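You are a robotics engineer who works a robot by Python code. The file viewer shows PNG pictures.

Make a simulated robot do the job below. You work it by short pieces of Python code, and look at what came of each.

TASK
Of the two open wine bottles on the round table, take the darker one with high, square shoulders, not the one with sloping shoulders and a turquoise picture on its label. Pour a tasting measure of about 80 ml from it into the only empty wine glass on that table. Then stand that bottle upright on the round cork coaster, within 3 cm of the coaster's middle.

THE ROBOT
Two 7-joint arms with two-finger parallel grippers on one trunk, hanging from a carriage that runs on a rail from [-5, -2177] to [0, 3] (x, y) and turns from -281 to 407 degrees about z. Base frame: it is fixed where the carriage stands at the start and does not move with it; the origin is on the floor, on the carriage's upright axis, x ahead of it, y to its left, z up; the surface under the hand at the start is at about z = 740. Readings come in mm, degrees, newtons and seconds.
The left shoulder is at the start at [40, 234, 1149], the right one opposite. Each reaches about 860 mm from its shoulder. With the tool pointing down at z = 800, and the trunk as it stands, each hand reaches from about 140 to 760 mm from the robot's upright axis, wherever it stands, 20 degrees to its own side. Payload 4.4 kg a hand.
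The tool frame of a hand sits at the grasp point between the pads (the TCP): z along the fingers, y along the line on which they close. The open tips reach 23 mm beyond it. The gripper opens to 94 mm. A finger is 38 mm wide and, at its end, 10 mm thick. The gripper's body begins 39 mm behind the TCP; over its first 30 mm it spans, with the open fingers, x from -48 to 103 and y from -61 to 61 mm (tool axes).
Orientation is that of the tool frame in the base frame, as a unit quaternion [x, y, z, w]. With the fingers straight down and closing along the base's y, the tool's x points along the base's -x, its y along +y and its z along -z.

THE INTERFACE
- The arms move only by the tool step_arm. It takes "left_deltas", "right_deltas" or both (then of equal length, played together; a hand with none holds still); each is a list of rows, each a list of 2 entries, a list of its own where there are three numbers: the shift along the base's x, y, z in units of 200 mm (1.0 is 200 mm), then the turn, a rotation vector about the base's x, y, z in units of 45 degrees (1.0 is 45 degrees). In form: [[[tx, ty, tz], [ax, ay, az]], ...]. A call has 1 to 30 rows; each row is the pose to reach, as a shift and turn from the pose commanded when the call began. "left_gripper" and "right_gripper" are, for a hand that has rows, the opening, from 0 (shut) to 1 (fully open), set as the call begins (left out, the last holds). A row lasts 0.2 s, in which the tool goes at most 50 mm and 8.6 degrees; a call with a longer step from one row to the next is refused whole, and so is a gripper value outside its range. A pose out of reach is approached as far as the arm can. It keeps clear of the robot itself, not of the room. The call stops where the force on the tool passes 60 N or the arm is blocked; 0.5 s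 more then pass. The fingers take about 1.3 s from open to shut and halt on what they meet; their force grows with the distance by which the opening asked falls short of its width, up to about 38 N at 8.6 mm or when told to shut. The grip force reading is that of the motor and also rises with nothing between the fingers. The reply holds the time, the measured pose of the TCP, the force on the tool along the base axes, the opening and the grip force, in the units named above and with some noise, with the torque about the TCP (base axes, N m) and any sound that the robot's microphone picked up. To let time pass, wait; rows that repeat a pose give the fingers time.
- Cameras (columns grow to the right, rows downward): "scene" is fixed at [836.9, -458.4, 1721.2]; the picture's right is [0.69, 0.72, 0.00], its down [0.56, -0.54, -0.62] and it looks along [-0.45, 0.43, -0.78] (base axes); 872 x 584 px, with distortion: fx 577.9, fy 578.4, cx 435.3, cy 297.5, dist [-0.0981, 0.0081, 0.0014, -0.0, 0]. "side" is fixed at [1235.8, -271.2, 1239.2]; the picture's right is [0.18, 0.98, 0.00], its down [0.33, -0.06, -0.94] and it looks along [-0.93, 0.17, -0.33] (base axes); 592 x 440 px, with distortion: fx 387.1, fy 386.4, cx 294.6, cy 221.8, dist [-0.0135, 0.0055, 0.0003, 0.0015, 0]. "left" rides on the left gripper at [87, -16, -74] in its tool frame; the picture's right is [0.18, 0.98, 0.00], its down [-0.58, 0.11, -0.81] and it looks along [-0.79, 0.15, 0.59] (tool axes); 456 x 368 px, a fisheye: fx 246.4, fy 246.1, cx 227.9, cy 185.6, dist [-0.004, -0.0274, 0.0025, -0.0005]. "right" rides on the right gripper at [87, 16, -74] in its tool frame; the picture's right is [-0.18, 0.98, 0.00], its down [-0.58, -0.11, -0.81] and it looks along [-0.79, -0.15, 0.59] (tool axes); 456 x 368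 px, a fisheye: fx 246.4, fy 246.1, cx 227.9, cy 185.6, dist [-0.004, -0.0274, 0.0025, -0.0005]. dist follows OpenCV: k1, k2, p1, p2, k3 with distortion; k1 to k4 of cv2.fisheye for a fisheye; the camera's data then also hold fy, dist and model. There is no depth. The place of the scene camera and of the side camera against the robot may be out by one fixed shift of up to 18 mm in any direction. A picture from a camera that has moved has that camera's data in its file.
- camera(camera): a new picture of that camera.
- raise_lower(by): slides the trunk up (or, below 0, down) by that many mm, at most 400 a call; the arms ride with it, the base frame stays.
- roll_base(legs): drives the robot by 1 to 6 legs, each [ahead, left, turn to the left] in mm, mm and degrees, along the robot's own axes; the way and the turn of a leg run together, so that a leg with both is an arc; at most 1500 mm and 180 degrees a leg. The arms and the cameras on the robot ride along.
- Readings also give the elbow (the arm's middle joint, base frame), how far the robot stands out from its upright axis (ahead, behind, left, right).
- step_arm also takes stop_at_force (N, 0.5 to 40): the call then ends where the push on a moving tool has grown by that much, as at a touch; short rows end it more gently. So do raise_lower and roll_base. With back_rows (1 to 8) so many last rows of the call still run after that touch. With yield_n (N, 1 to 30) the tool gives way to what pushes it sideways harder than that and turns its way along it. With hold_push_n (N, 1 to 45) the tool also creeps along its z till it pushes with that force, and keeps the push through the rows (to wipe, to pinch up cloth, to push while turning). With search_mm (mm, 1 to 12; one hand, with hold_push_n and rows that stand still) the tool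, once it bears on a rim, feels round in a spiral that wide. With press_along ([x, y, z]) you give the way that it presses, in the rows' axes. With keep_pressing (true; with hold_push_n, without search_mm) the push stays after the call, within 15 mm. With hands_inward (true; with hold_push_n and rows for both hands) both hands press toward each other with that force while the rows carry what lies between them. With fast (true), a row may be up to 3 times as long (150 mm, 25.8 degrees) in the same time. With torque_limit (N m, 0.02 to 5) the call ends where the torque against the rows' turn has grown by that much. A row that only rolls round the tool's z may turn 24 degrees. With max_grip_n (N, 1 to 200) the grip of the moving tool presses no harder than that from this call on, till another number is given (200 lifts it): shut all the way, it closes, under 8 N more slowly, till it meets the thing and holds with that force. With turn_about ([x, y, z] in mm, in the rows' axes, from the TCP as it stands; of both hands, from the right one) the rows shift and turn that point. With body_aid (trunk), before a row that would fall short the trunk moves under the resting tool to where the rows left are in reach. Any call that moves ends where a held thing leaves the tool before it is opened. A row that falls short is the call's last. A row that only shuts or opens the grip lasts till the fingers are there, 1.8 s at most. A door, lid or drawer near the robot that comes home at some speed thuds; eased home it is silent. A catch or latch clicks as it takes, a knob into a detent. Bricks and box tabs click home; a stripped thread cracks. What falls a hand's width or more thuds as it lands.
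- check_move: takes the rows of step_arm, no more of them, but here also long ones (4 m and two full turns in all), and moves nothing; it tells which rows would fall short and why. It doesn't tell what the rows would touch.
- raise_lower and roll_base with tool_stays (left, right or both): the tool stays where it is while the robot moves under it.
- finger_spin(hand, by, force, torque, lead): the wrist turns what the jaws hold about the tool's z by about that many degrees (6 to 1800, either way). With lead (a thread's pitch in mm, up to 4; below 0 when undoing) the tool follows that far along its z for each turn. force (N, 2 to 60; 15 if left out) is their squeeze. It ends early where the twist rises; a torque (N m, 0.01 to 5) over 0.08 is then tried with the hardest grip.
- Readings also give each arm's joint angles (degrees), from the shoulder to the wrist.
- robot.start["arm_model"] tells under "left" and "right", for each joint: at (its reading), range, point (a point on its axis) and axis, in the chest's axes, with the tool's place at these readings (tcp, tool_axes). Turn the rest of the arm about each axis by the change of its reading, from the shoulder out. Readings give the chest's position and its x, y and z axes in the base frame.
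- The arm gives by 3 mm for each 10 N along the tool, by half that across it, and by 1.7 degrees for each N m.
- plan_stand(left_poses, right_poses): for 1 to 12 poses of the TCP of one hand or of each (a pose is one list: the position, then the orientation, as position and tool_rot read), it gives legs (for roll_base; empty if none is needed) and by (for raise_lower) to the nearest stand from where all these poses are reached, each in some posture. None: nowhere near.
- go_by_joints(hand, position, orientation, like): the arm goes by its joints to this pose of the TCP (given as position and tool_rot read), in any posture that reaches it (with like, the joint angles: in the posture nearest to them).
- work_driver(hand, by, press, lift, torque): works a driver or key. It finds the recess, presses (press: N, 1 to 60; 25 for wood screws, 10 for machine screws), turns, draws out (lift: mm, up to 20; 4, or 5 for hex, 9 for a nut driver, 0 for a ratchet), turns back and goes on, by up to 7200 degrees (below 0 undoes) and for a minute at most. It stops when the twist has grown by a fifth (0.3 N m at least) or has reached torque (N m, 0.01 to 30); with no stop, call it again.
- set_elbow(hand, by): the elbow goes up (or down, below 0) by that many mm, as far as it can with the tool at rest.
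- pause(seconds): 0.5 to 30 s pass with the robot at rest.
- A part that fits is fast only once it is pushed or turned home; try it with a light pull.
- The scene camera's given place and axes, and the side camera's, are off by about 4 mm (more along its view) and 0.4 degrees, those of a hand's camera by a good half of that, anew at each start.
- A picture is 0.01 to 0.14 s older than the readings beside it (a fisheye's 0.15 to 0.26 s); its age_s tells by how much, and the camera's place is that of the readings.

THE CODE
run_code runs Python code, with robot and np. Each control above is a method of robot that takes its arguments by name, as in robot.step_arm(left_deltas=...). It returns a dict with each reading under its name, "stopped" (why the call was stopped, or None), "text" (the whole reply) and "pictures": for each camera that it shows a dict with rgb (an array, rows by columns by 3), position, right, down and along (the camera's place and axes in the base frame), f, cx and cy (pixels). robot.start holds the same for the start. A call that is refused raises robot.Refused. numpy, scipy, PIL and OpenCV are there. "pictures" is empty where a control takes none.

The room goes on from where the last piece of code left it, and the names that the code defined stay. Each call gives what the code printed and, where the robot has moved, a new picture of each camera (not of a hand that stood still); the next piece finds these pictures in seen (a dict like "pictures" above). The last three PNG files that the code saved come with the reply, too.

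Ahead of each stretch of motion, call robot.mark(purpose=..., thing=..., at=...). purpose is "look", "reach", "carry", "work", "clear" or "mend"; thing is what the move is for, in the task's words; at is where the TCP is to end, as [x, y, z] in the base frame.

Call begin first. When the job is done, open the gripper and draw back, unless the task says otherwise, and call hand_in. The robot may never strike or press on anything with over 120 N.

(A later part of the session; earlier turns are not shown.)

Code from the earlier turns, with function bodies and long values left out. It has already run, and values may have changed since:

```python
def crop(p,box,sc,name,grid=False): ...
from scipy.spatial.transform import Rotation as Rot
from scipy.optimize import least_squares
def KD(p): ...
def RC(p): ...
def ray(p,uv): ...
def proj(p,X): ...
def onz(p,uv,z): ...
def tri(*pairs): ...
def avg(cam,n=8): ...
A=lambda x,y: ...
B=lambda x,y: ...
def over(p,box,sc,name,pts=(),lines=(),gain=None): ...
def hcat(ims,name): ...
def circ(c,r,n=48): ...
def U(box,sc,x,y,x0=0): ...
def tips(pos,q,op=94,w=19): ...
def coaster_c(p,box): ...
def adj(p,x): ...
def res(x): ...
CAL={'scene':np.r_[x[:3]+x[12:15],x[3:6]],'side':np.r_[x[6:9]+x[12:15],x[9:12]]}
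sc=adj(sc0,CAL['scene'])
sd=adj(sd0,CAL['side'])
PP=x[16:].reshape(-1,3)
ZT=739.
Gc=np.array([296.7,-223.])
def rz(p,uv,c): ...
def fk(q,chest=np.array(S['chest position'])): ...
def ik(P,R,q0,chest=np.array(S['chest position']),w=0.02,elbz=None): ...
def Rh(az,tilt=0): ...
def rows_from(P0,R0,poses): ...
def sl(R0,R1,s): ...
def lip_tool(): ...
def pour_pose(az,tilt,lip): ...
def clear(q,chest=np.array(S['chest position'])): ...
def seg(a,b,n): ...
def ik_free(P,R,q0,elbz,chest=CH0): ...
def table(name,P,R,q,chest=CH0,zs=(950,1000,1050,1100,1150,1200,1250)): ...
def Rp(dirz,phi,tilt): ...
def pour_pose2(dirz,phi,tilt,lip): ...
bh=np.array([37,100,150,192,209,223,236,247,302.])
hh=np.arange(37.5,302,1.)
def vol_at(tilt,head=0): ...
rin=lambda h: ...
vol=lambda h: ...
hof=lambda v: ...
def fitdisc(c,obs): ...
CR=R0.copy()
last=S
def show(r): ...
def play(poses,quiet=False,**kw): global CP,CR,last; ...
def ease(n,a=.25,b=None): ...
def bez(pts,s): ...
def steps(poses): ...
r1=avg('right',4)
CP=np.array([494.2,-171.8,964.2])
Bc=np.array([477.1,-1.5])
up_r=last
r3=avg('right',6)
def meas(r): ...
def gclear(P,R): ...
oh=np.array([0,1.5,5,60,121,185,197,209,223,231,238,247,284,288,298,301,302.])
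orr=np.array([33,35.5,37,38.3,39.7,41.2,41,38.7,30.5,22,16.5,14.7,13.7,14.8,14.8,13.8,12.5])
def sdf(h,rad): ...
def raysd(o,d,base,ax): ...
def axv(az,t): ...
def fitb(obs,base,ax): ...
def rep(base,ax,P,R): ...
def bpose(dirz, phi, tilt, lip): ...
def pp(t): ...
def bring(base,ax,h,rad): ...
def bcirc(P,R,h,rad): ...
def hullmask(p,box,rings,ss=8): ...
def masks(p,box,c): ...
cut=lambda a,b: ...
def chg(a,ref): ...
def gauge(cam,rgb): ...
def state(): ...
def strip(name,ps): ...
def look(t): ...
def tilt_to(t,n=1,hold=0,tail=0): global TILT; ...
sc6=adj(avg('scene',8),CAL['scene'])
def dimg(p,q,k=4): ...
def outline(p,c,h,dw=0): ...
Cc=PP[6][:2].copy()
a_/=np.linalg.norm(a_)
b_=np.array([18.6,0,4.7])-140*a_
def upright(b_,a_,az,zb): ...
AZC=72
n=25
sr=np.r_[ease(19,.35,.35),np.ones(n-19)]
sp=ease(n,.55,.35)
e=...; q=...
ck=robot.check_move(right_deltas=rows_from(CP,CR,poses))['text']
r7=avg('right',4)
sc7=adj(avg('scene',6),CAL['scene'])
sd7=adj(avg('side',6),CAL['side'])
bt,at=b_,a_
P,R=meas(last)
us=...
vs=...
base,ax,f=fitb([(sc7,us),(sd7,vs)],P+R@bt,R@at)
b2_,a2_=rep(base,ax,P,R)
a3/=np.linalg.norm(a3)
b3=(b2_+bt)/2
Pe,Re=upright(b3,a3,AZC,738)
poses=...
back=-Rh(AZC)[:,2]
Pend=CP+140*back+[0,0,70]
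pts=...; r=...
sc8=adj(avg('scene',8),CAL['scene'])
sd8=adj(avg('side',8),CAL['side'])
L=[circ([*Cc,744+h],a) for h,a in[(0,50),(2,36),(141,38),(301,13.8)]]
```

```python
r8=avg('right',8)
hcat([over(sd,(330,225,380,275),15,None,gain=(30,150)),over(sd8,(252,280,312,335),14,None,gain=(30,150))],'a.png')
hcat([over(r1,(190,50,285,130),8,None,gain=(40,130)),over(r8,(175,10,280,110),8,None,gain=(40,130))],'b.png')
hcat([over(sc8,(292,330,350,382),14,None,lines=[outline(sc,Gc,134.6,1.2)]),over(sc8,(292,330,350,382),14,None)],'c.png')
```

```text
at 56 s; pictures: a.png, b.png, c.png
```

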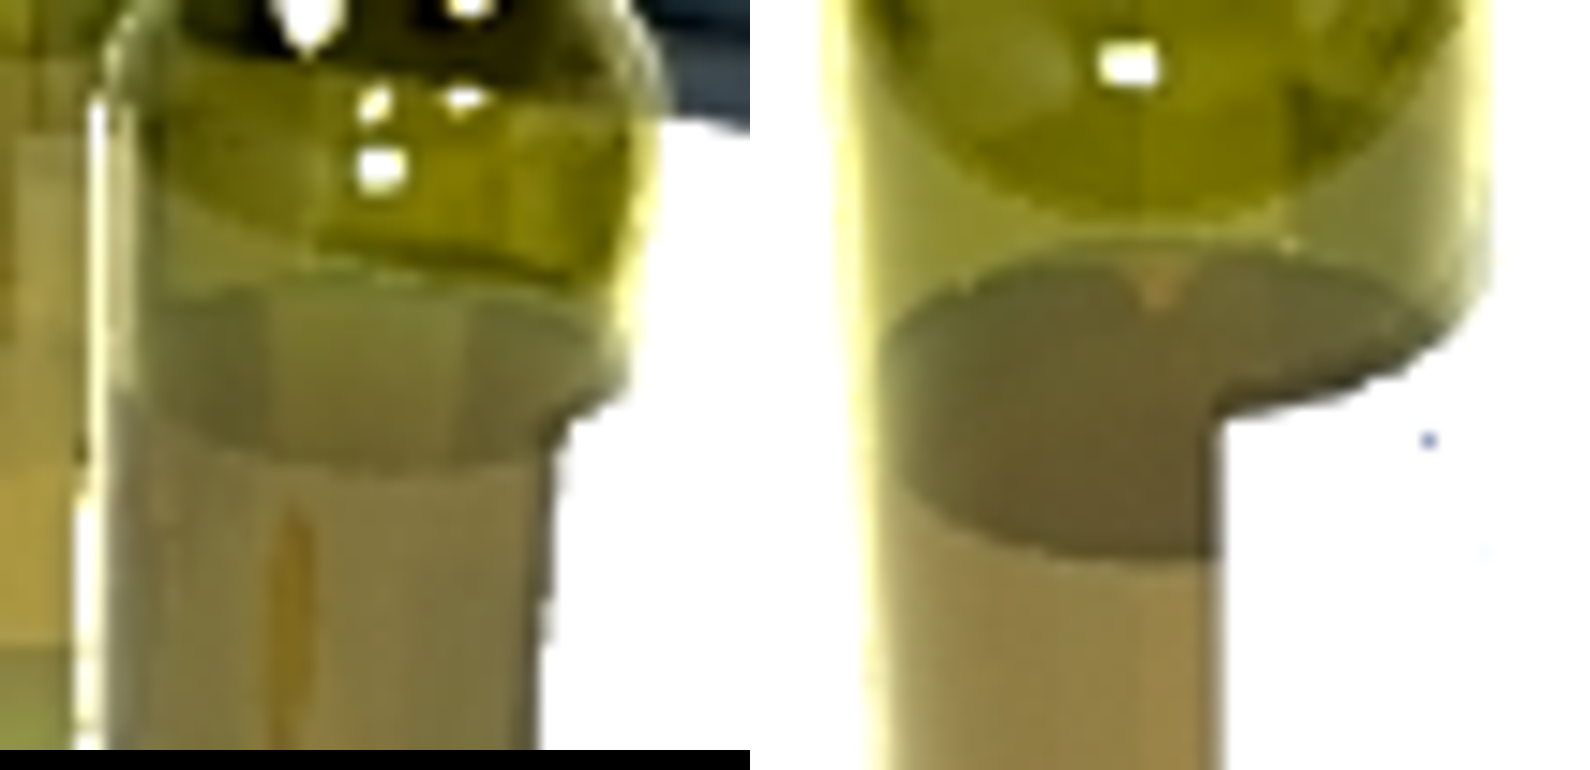

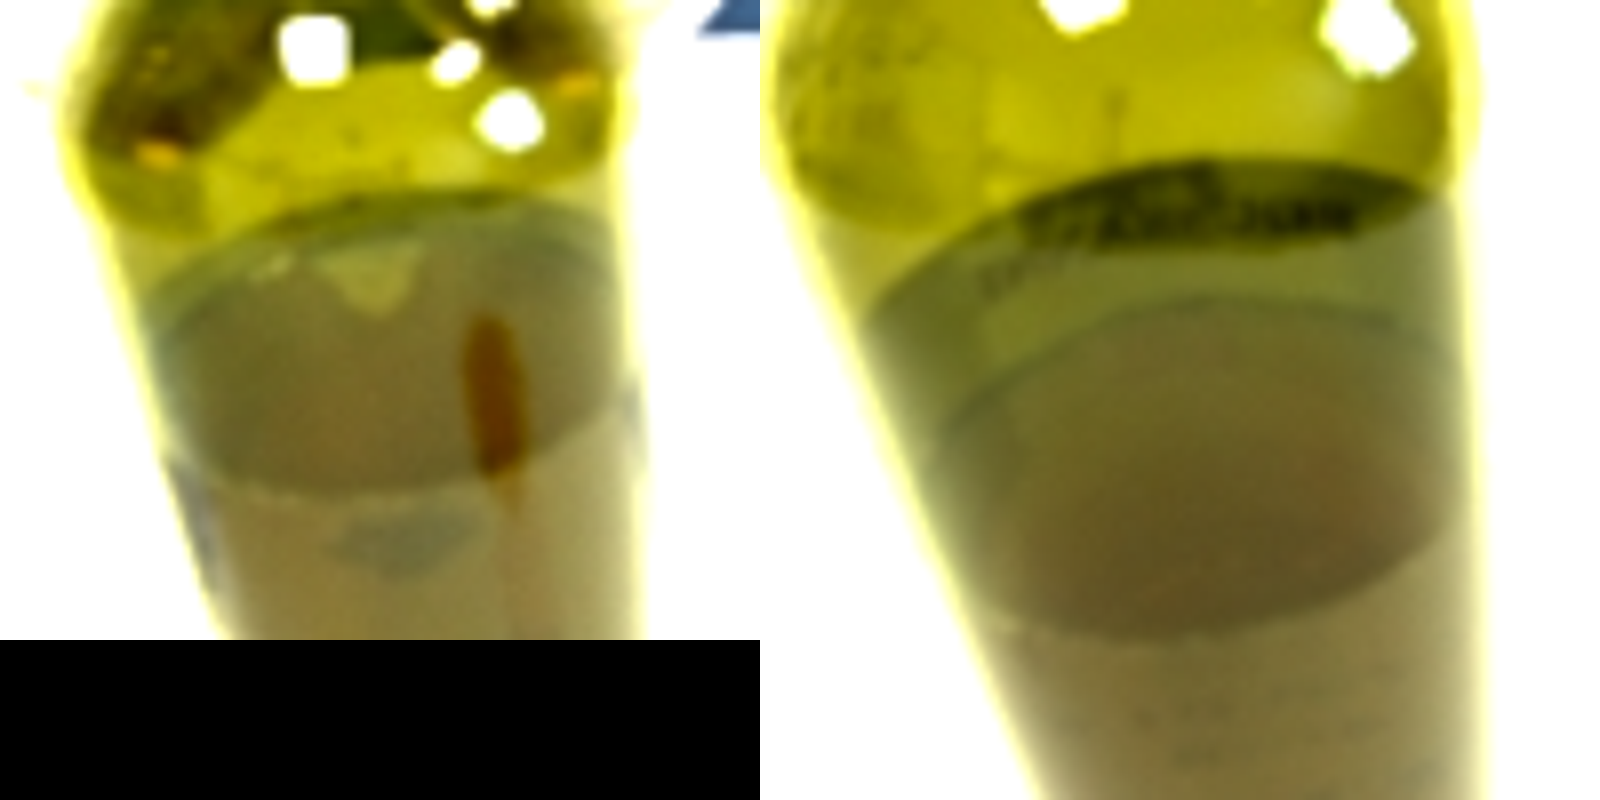

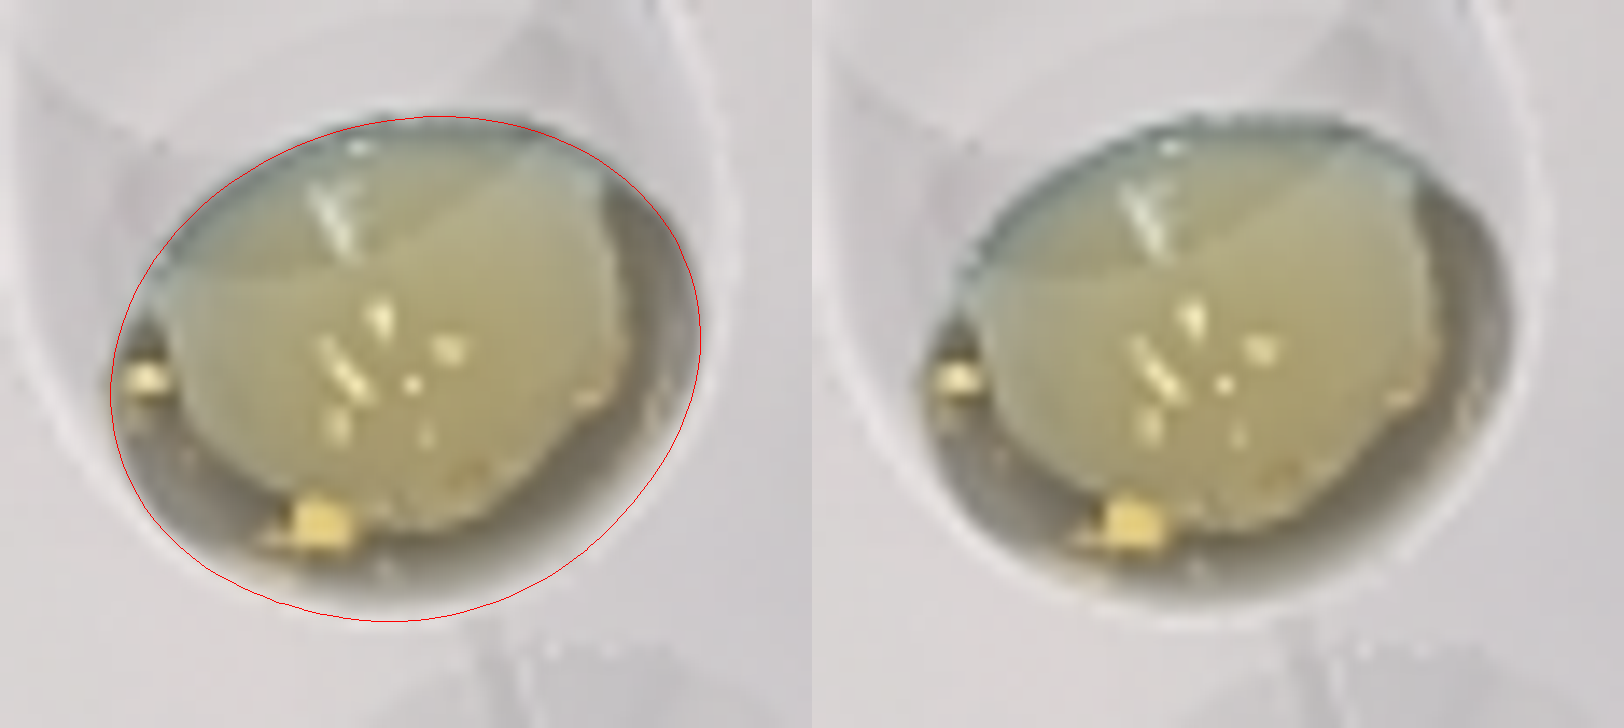

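```python
def hon(p,uv,c,rad,far):
    d=ray(p,uv);o=p['position'];w=o[:2]-c;a=d[:2]@d[:2];b=w@d[:2];t=(-b+(1 if far else -1)*np.sqrt(b*b-a*(w@w-rad*rad)))/a;return round(float(o[2]+t*d[2]),1)
M,e=tri((sc8,U((440,420),6,356,165)),(sd8,U((240,200),5,921,96,720)));print('mouth',M,e,'off coaster',np.linalg.norm(M[:2]-Cc));C2=M[:2]
for rad in(37,37.7,38.4):
    print('r',rad)
    print(' side before',hon(sd,U((330,225),15,380,275),Bc,rad,1),hon(sd,U((330,225),15,370,470),Bc,rad,0),'label',hon(sd,U((330,225),15,585,415),Bc,41,0))
    print(' side after',hon(sd8,U((252,280),14,1170,240,750),C2,rad-.4,1),hon(sd8,U((252,280),14,1170,562,750),C2,rad-.4,0),'label',hon(sd8,U((252,280),14,1250,418,750),C2,41,0))
    print(' hand before',hon(r1,U((190,50),8,370,234),Bc,rad,1),hon(r1,U((190,50),8,400,490),Bc,rad,0),'label',hon(r1,U((190,50),8,370,195),Bc,41,1))
    print(' hand after',hon(r8,U((175,10),8,1200,296,760),C2,rad-.4,1),hon(r8,U((175,10),8,1220,638,760),C2,rad-.4,0),'label',hon(r8,U((175,10),8,1190,159,760),C2,41,1))
    print(' grip before',hon(r3,U((40,0),4,660,250),(meas(up_r)[0]+meas(up_r)[1]@[0,0,5])[:2],rad,1),hon(r3,U((40,0),4,720,688),(meas(up_r)[0]+meas(up_r)[1]@[0,0,5])[:2],rad,0),'label',hon(r3,U((40,0),4,660,200),(meas(up_r)[0]+meas(up_r)[1]@[0,0,5])[:2],41,1))
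```

```text
mouth [ 666.88743323 -191.85851996 1045.65151446] [0.1, 0.1] off coaster 1.817487497622686
r 37
 side before 898.0 898.6 label 904.8
 side after 887.1 888.3 label 909.1
 hand before 895.3 897.1 label 900.4
 hand after 886.3 886.2 label 906.9
 grip before 1007.9 1007.4 label 1013.4
r 37.7
 side before 897.7 898.9 label 904.8
 side after 886.6 888.8 label 909.1
 hand before 894.9 897.6 label 900.4
 hand after 885.9 886.8 label 906.9
 grip before 1007.7 1008.2 label 1013.4
r 38.4
 side before 897.5 899.2 label 904.8
 side after 886.2 889.2 label 909.1
 hand before 894.5 898.1 label 900.4
 hand after 885.4 887.4 label 906.9
 grip before 1007.4 1009.0 label 1013.4
at 56 s; pictures: none, as the robot has not moved
```

```python
from scipy.ndimage import map_coordinates, gaussian_filter
def fitlevel(p,sil,lab,wine,c0,z0,ax0):
    def un(x):
        a=ax0+np.r_[x[3:5],0]/100;a/=np.linalg.norm(a);return np.r_[c0+x[:2],z0+x[2]]-165*a,a
    def ring(b,a,h,uv,n):
        d=ray(p,uv);c=b+h*a;t=((c-p['position'])@n)/(d@n);return np.linalg.norm(p['position']+d*t[:,None]-c,axis=1)
    def f(x):
        b,a=un(x)
        return np.concatenate([[raysd(p['position'],d,b,a) for d in ray(p,sil)],ring(b,a,165,lab,a)-40.8,ring(b,a,165+x[5],wine,np.array([0,0,1.]))-x[6],x[3:5]*.7])
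    o=least_squares(f,[0,0,0,0,0,-10,37]);print(o.x.round(2),o.fun.round(1));b,a=un(o.x)
    return [bring(b,a,165,40.8),circ(b+(165+o.x[5])*a,o.x[6])]
u7=lambda L:[U((30,0),4,*a) for a in L];u3_=lambda L:[U((40,0),4,*a) for a in L]
L7=fitlevel(r7,u7([(3,150),(22,290),(115,428),(338,655),(1245,70),(1225,200)]),u7([(357,405),(450,290),(560,218),(700,167),(840,152),(980,178),(1103,255)]),u7([(960,343),(1020,385),(1080,460),(465,600),(472,680),(497,732),(690,843),(790,838),(530,440),(650,345),(800,310)]),(base+165*ax)[:2],base[2]+165,(ax+[0,0,1])/2)
c3=(meas(up_r)[0]+meas(up_r)[1]@[0,0,5])
L3=fitlevel(r3,u3_([(48,130),(68,250),(150,415),(325,610),(1145,200),(1120,400)]),u3_([(380,345),(500,262),(660,200),(800,185),(940,205),(1020,245)]),u3_([(385,420),(460,350),(570,290),(690,252),(815,241),(930,260),(500,697),(570,702),(720,688),(900,620),(980,565),(410,665)]),c3[:2],c3[2]+44,np.array([0,0,1.]))
over(r7,(20,0,360,240),4,'a.png',lines=L7,gain=(0,200));over(r3,(20,0,360,240),4,'b.png',lines=L3,gain=(0,200))
```

```text
[ -0.26   0.24  -3.83   0.72   0.5  -21.31  35.08] [ 1.3  0.5 -1.  -1.5  0.8 -0.3  0.   0.2 -0.4 -0.3  0.1  0.  -0.3 -0.4 -0.6  0.1 -0.4 -0.   0.   0.4  0.1  0.1  0.8  0.   0.5  0.4]
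[-0.04  0.34 -4.82  0.46 -2.02 -5.43 36.76] [ 0.4  0.6  0.4 -2.   1.   0.3 -0.4 -0.3  1.1  0.4 -0.5 -1.5  0.4  0.3 -0.4 -0.1 -0.  -0.1  0.  -0.1  0.1 -0.  -0.1 -0.   0.3 -1.4]
at 56 s; pictures: a.png, b.png
```

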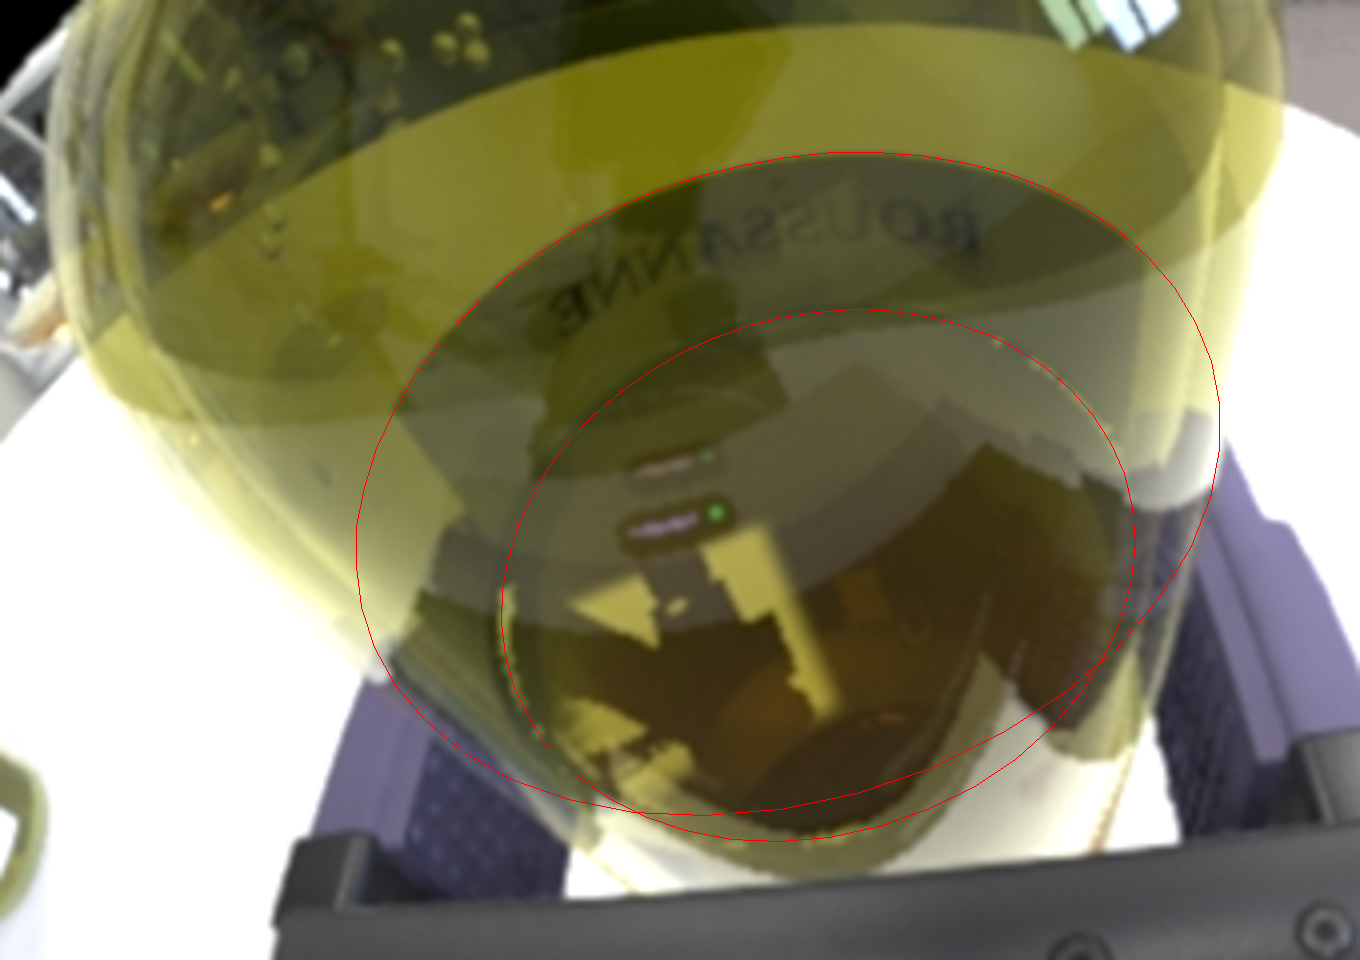

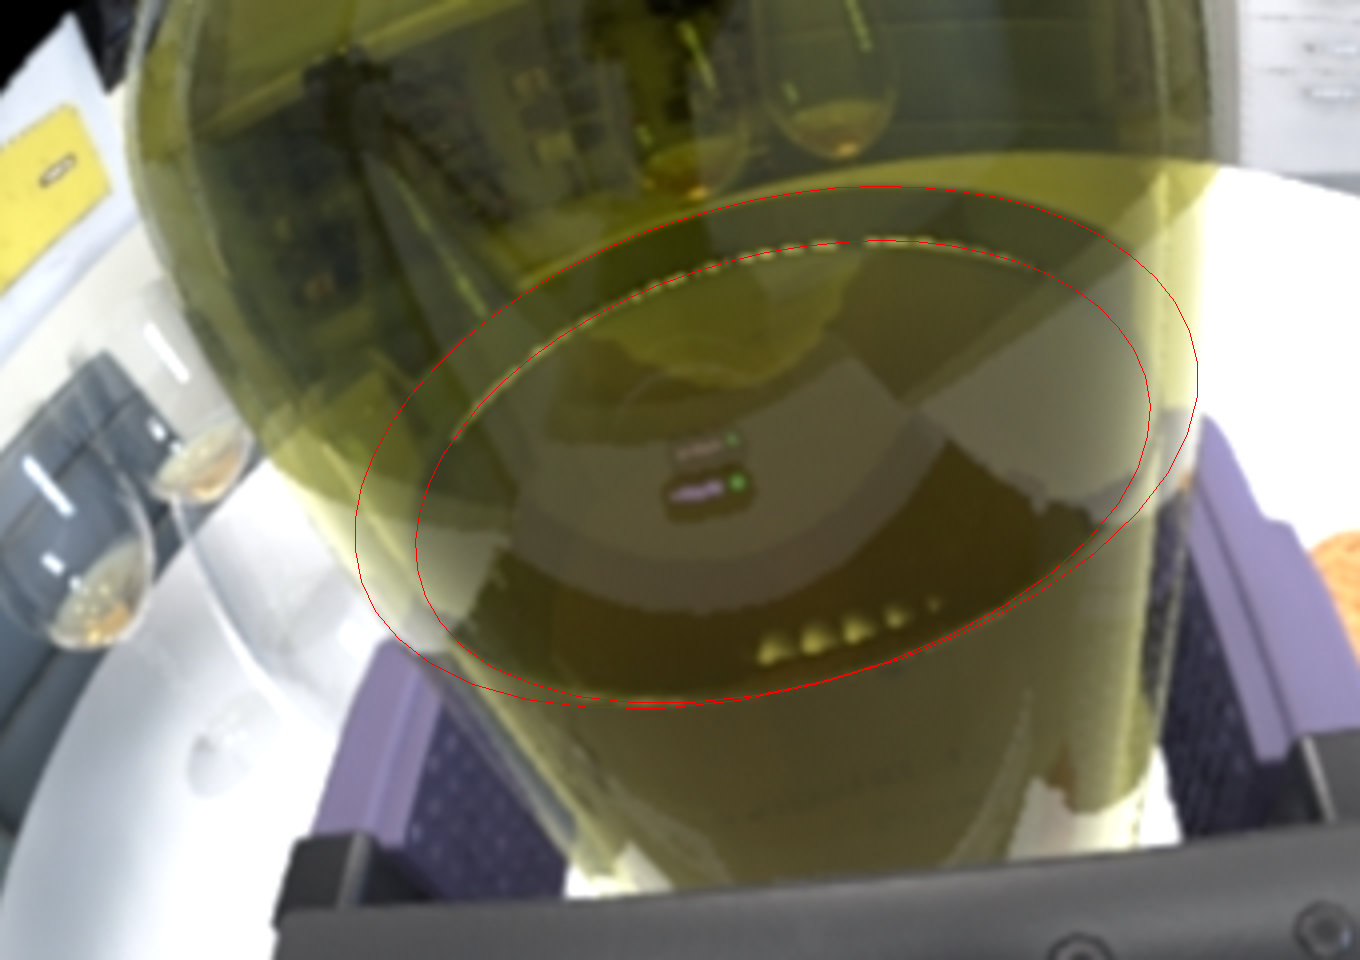

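```python
br=np.array([33.5,35.3,36.7,37.5,35,27,13.5,10,9.5]);rr=np.interp(hh,bh,br)
ZB=744.
L=[circ([*C2,ZB+h],np.interp(h,oh,orr)) for h in(3,60,107,165)]
over(r8,(160,0,310,190),6,'a.png',lines=L)
PIV=4.;HG=88.
at=np.array([np.cos(np.radians(PIV)),0,-np.sin(np.radians(PIV))]);bt=np.array([0,0,6.])-HG*at
Cc0=Cc.copy();Cc=C2.copy();Pg2,Rg2=upright(bt,at,AZC,ZB);Cc=Cc0;print(Pg2)
for DIR,PHI in((130,36),(132,32),(134,36)):
    dv=np.array([np.cos(np.radians(DIR)),np.sin(np.radians(DIR)),0]);LIP=np.r_[Gc,983.]-4*dv
    keys=[(CP,CR),(Pg2,Rg2),(pp(80)[0]+[30,20,-10],bpose(DIR,PHI,15,LIP)[1]),pp(80),pp(88)];q=np.array(last['right_joint angles'])
    for a,b in zip(keys[:-1],keys[1:]):
        for P_,R_ in seg(a,b,8):q,e=ik(P_,R_,q)
        print(DIR,PHI,q.round(),round(e,1),fk(q)[2][5].round(),clear(q))
```

```text
[ 665.03784777 -197.5509587   832.41853884]
130 36 [  57.   33.  -78.   50.   -6.   56. -114.] 0.0 [ 615. -351.  844.] [119, 146, 297]
130 36 [  57.   80.  -77.   99.  -10.   52. -117.] 0.0 [ 419. -524.  993.] [212, 280, 178]
130 36 [  59.   94.  -76.  123.  -72.   24. -111.] 0.0 [ 336. -481. 1063.] [212, 236, 172]
130 36 [  60.   95.  -73.  126.  -86.   24. -102.] 0.0 [ 328. -471. 1086.] [212, 237, 175]
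132 32 [  57.   33.  -78.   50.   -6.   56. -114.] 0.0 [ 615. -351.  844.] [119, 146, 297]
132 32 [  56.   80.  -77.  100.   -9.   50. -118.] 0.0 [ 420. -519.  990.] [212, 275, 179]
132 32 [  57.   93.  -76.  122.  -63.   20. -122.] 0.0 [ 339. -482. 1054.] [212, 234, 172]
132 32 [  58.   95.  -73.  125.  -78.   20. -112.] 0.0 [ 331. -474. 1077.] [212, 235, 175]
134 36 [  57.   33.  -78.   50.   -6.   56. -114.] 0.0 [ 615. -351.  844.] [119, 146, 297]
134 36 [  59.   77.  -78.   96.  -13.   56. -115.] 0.0 [ 442. -517.  993.] [212, 279, 181]
134 36 [  63.   91.  -78.  120.  -68.   27. -117.] 0.0 [ 354. -477. 1063.] [212, 236, 172]
134 36 [  64.   92.  -76.  124.  -80.   27. -110.] 0.0 [ 345. -468. 1086.] [212, 237, 175]
at 56 s; pictures: a.png
```

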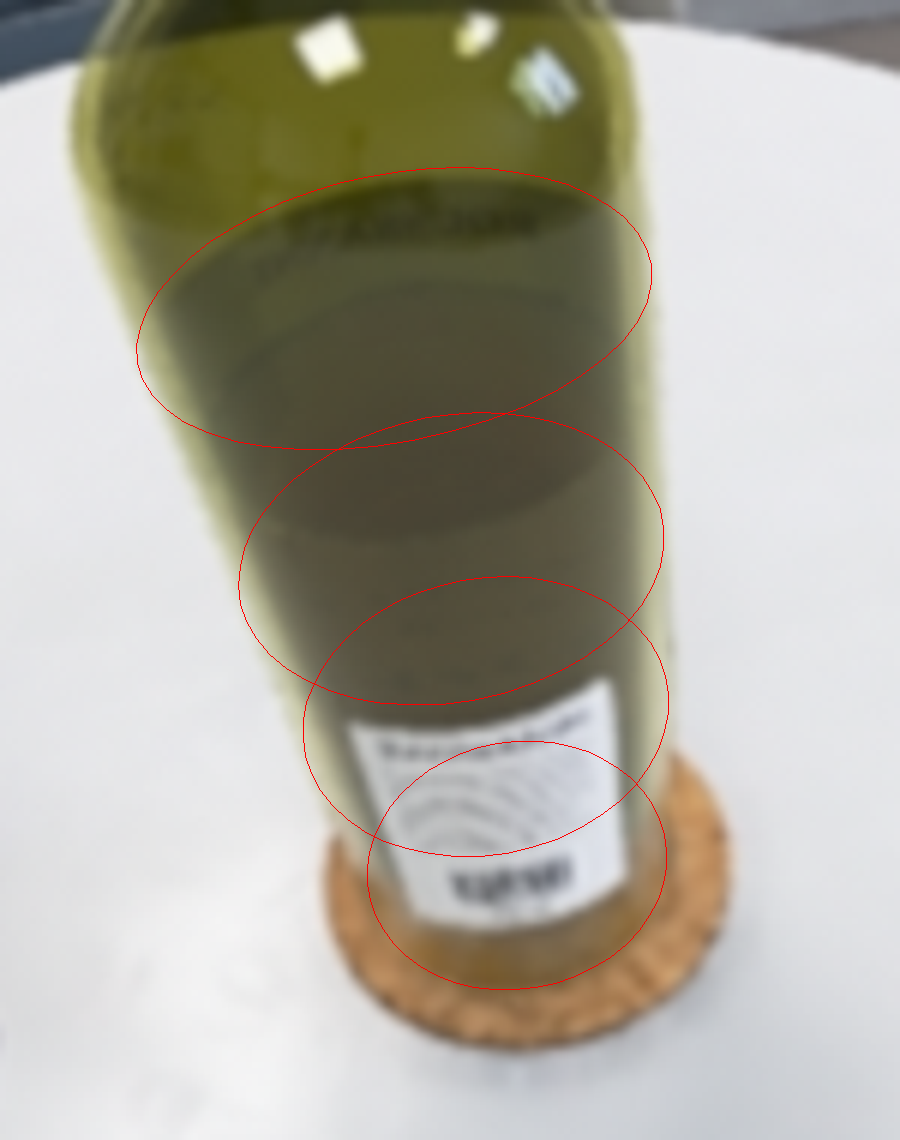

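```python
CR=sl(meas(last)[1],Re,.5);CP=np.array([622.3,-333.,937.9])
robot.mark(purpose='mend',thing='the darker wine bottle: take it again to top the glass up to 80 ml',at=Pg2.round(1).tolist())
s=ease(13,.2,.55);pts=bez([CP,Pg2+125*back+[0,0,30],Pg2+110*back+[0,0,6],Pg2+75*back+[0,0,4],Pg2],s);poses=list(zip(pts,sl(CR,Rg2,np.minimum(1,s*1.5))));print(steps(poses))
r=play(poses)
if not r['stopped'] and np.linalg.norm(r['right_force'])<2.5:
    r=play([(CP,CR)],right_gripper=0.0)
    r9=avg('right',4)
```

```text
(np.float64(24.9), np.float64(1.4))
t 58.6 stop None pos [663.5, -196.8, 830.7] cmd [ 665.  -197.6  832.4] roterr [0.13 0.11 0.21]
  F [-0.4, 0.5, 0.1] T [0.02, -0.01, 0.02] open 94.0 0.0 q [57.4, 32.9, -78.6, 49.9, -5.8, 56.0, -114.6] elb [322.9, -411.0, 977.4] chest [0.0, 0.1, 1149.1]
t 60.0 stop None pos [663.8, -196.7, 830.8] cmd [ 665.  -197.6  832.4] roterr [0.13 0.1  0.08]
  F [0.0, 0.8, -0.9] T [0.14, 0.15, -0.02] open 78.1 37.9 q [57.5, 33.0, -78.7, 49.9, -5.9, 55.9, -114.4] elb [322.9, -411.0, 977.4] chest [0.0, 0.2, 1149.1]
at 60 s; pictures: scene, right, side
```

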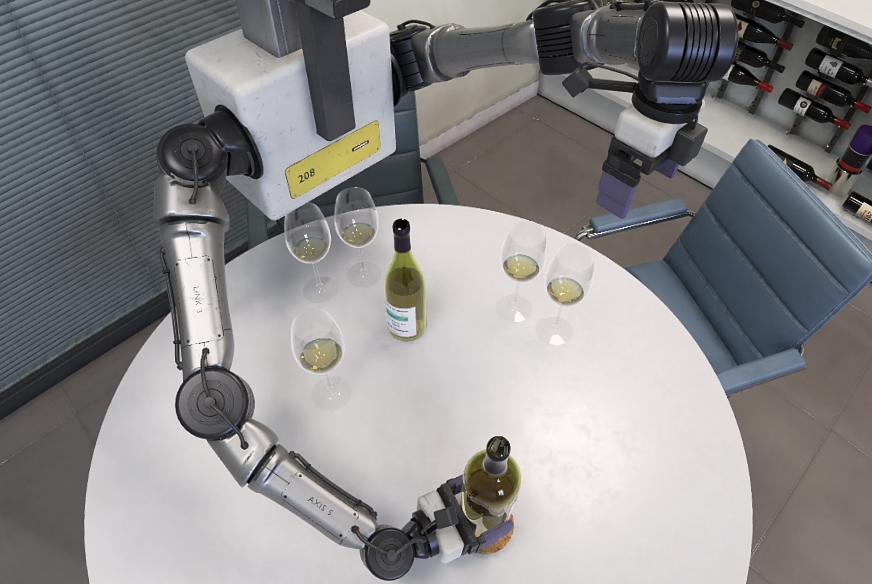

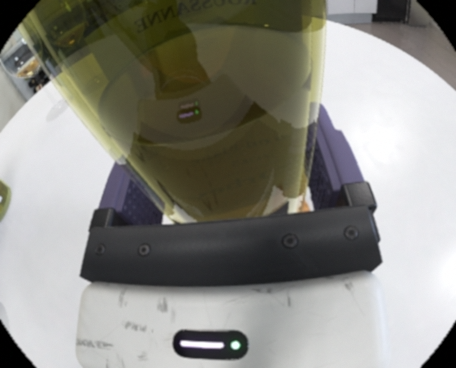

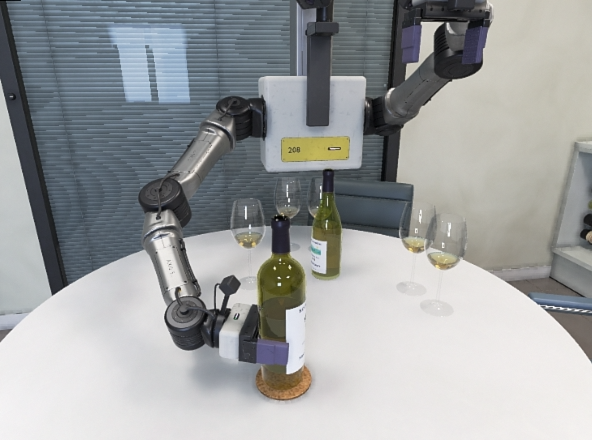

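```python
CP=np.array([664.2,-197.1,831.4]);Pset=CP.copy();Rset=CR.copy();bt=bt+at*1.2
DIR,PHI=132,34
dv=np.array([np.cos(np.radians(DIR)),np.sin(np.radians(DIR)),0]);LIP=np.r_[Gc,983.]-3*dv
Pe,Re=pp(78)
n=30;sp=np.r_[ease(22,.35,.5),np.ones(n-22)];sr=np.r_[np.zeros(4),ease(n-4,.35,.55)]
pts=bez([CP,CP+[0,0,90],Pe+[70,30,-10],Pe],sp);poses=list(zip(pts,sl(CR,Re,sr)))
print(steps(poses),[float(gclear(*p)) for p in poses[15:]])
ck=robot.check_move(right_deltas=rows_from(CP,CR,poses))['text'];print(ck)
robot.mark(purpose='mend',thing='the darker wine bottle: top the wine glass up to 80 ml',at=pp(87)[0].round(1).tolist())
if 'every row' in ck and min(gclear(*p) for p in poses)>10: r=play(poses)
r10=avg('right',3);sc10=adj(avg('scene',6),CAL['scene']);sd10=adj(avg('side',6),CAL['side'])
P,R=meas(last)
L=[bcirc(P,R,h,a) for h,a in[(2,36),(247,14.7),(301,13.8)]]+[circ([*Gc,967.5],32)]
hcat([over(sc10,(220,290,360,530),5,None,lines=L),over(sd10,(115,150,270,280),6,None,lines=L)],'a.png')
hcat([over(r9,(10,0,360,240),2,None),over(r10,(10,0,360,240),2,None)],'c.png')
print(gauge('scene',sc10['rgbf']),gauge('side',sd10['rgbf']))
```

```text
(np.float64(27.1), np.float64(5.5)) [103.8, 90.9, 79.8, 70.8, 63.1, 56.2, 51.2, 45.2, 37.7, 31.3, 26.1, 21.8, 18.9, 17.1, 16.5]
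every row is in reach
t 66.8 stop None pos [437.5, -385.1, 963.3] cmd [ 437.7 -387.   963. ] roterr [ 0.08  0.01 -0.15]
  F [-0.8, -0.1, -10.2] T [-0.16, -0.12, 0.04] open 78.1 38.4 q [60.2, 92.1, -77.9, 120.5, -63.5, 23.1, -119.7] elb [57.4, -608.5, 1145.6] chest [-1.3, 1.2, 1148.8]
82.8217055101047 81.69282695102635
at 67 s; pictures: scene, right, side, a.png, c.png
```

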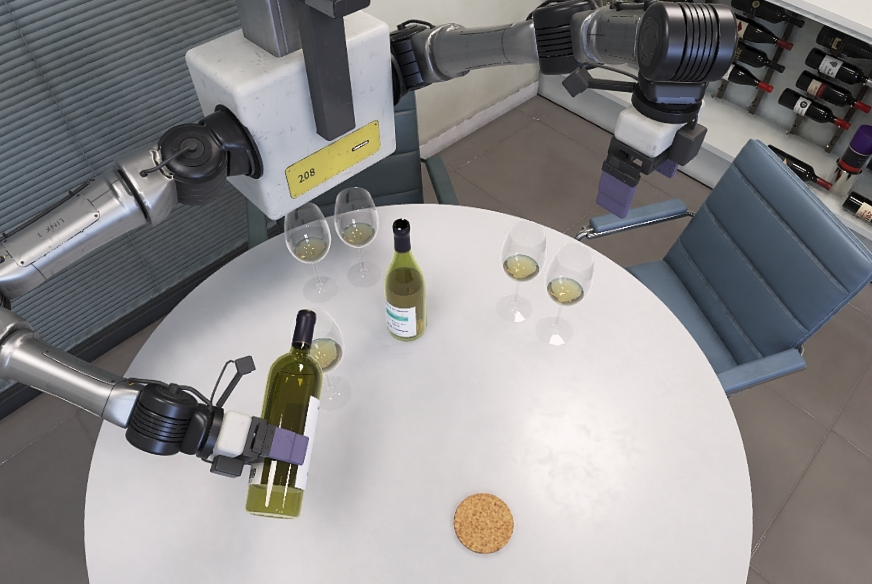

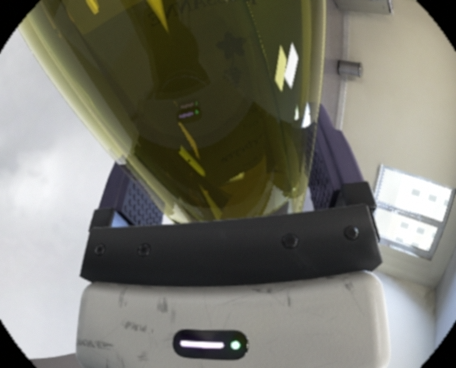

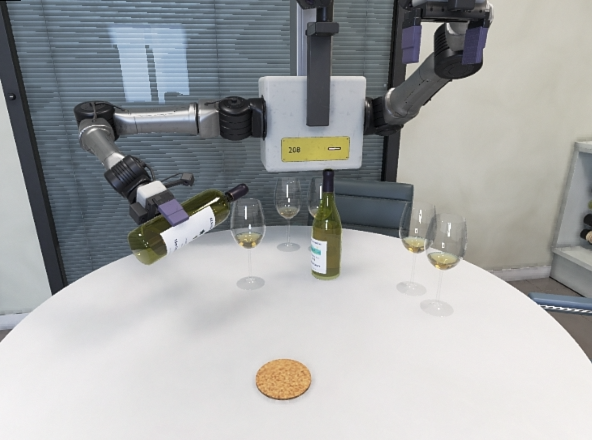

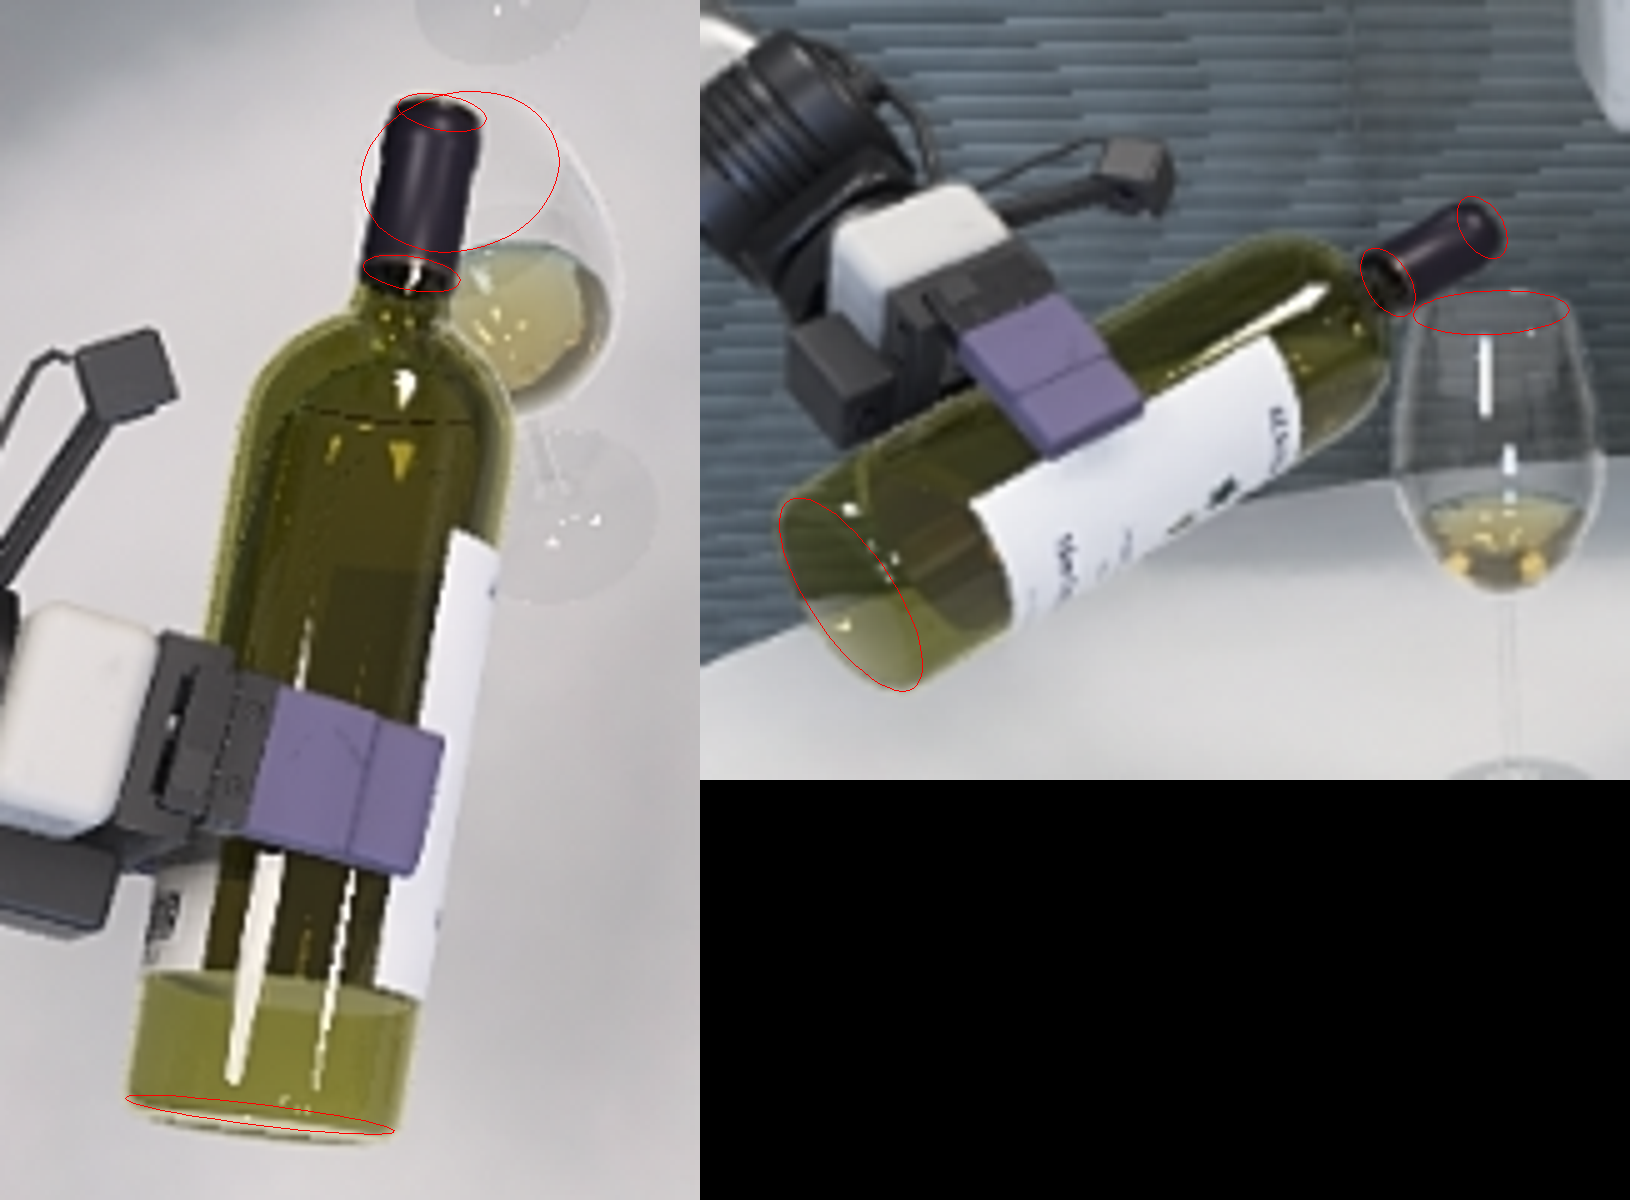

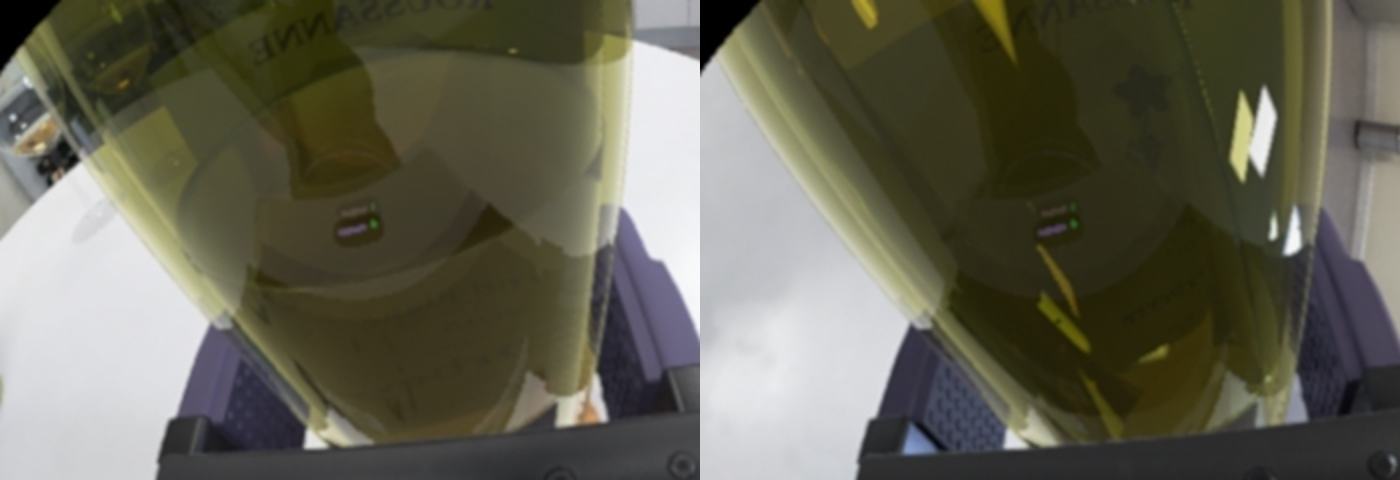

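```python
TILT=78.;TARGET=95.5;LOG=[(67.,78.,82.8,81.7)];PICS=[]
try:
    r=tilt_to(85.6,12)
    for it in range(9):
        V,rate,dt=state()
        rem=(TARGET-V)/max(rate*1.15,.7)-1.6
        if last['stopped'] or rem<2.0:
            hold=int(np.clip(round(rem/.2),0,8));print('stop',V,rate,hold)
            tilt_to(79,4,hold=0 if last['stopped'] else hold,tail=3);break
        d=.3 if V<84.5 else .1
        r=tilt_to(min(TILT+d,87.8),1)
    else: tilt_to(79,4,tail=3)
except Exception as e:
    print('ERR',repr(e));play([pp(83),pp(81),pp(79)]);TILT=79.
strip('a.png',PICS[-5:])
```

```text
[69.4 85.6 82.8 81.7]
    [0.5, -0.3, -9.6] [-0.18, -0.09, 0.01] 85.34 {}
[71.3 85.9 82.8 81.7]
    [1.0, 0.6, -10.2] [-0.2, -0.09, 0.0] 85.76 {}
[72.2 86.2 82.8 88.6]
    [-0.1, 0.1, -10.1] [-0.19, -0.1, 0.03] 85.97 {}
stop 85.68986372327157 3.813997214117795 3
[75.7 79.  92.1 84. ]
    [0.2, -0.1, -9.6] [-0.16, -0.08, -0.02] 78.99 {'right_mean force': [-0.18, 0.35, -9.88]}
at 77 s; pictures: scene, side, a.png
```

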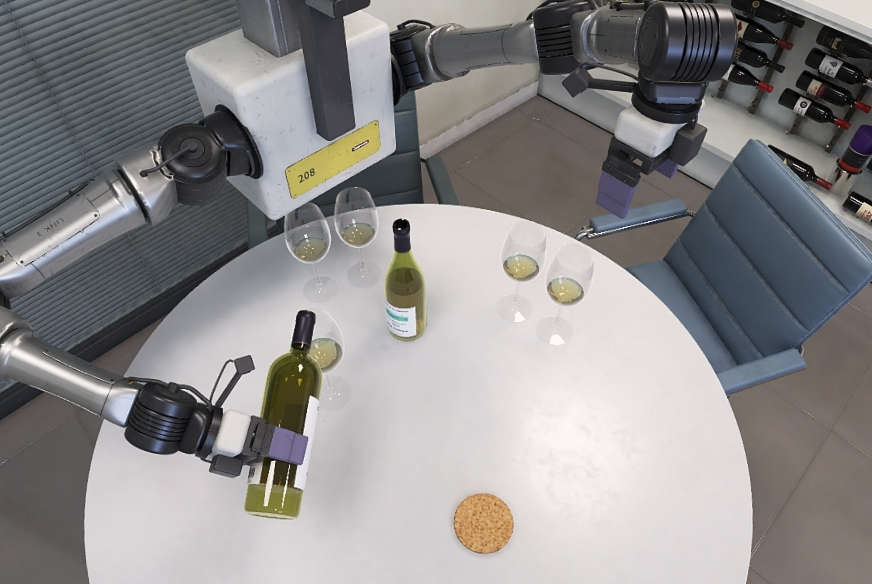

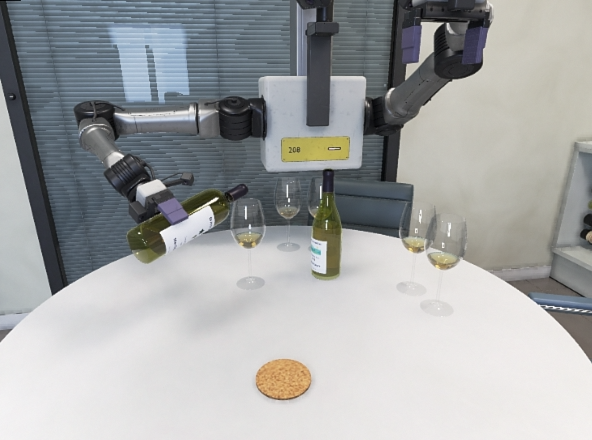

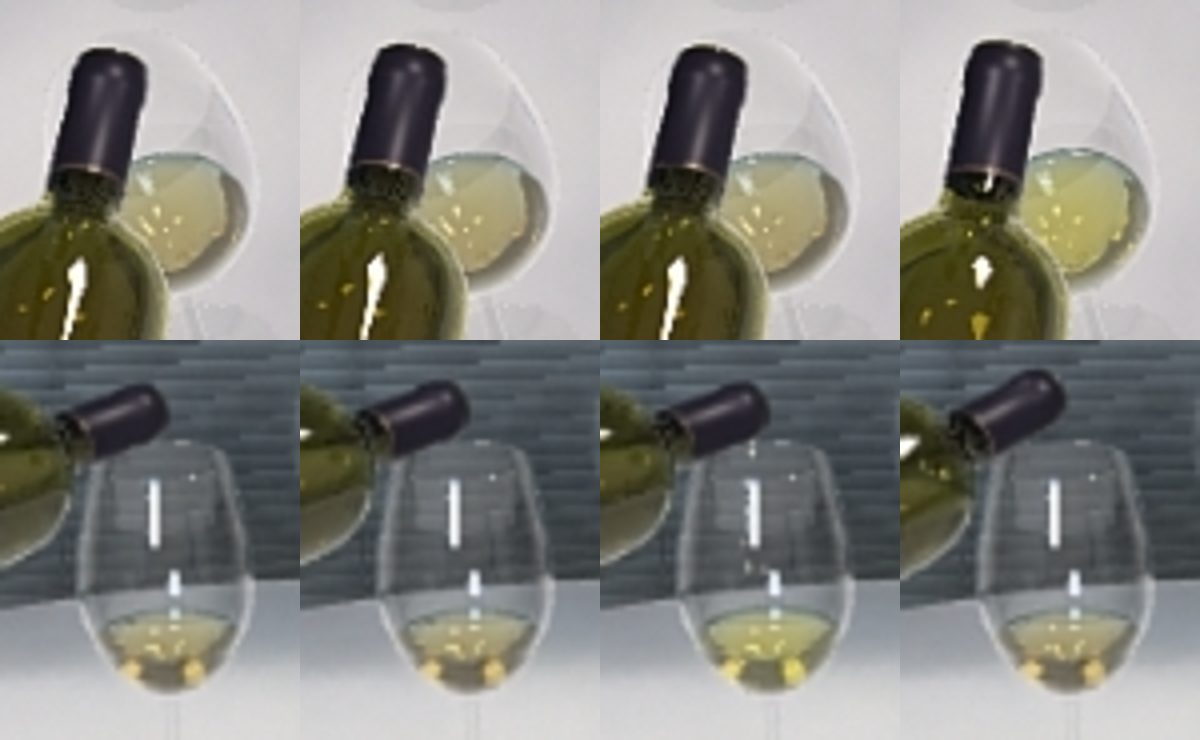

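```python
sc11=adj(avg('scene',8),CAL['scene']);sd11=adj(avg('side',8),CAL['side'])
print(gauge('scene',sc11['rgbf']),gauge('side',sd11['rgbf']))
def edge_h(rgb,p=sc,angs=np.arange(75,150,3.)):
    hs=np.arange(128,146,.1);g=rgb.astype(float)[...,0];prof=[]
    for h in hs:
        X=np.c_[Gc[0]+rin(h)*np.cos(np.radians(angs)),Gc[1]+rin(h)*np.sin(np.radians(angs)),0*angs+ZT+h];u=proj(p,X);prof.append(map_coordinates(g,[u[:,1],u[:,0]],order=1).mean())
    d=np.gradient(gaussian_filter(np.array(prof),4));return round(float(hs[d.argmax()]),2)
print([edge_h(p['rgbf']) for p in(sc6,sc8,sc10,sc11)],[edge_h(p['scene']['rgb']) for p in PICS])
hcat([over(sc10,(305,328,348,376),12,None),over(adj(PICS[-1]['scene'],CAL['scene']),(305,328,348,376),12,None),over(sc11,(305,328,348,376),12,None)],'a.png')
```

```text
82.8217055101047 83.95696161255606
[134.1, 134.1, 134.1, 134.3] [134.1, 134.1, 134.1, 136.0]
at 77 s; pictures: a.png
```

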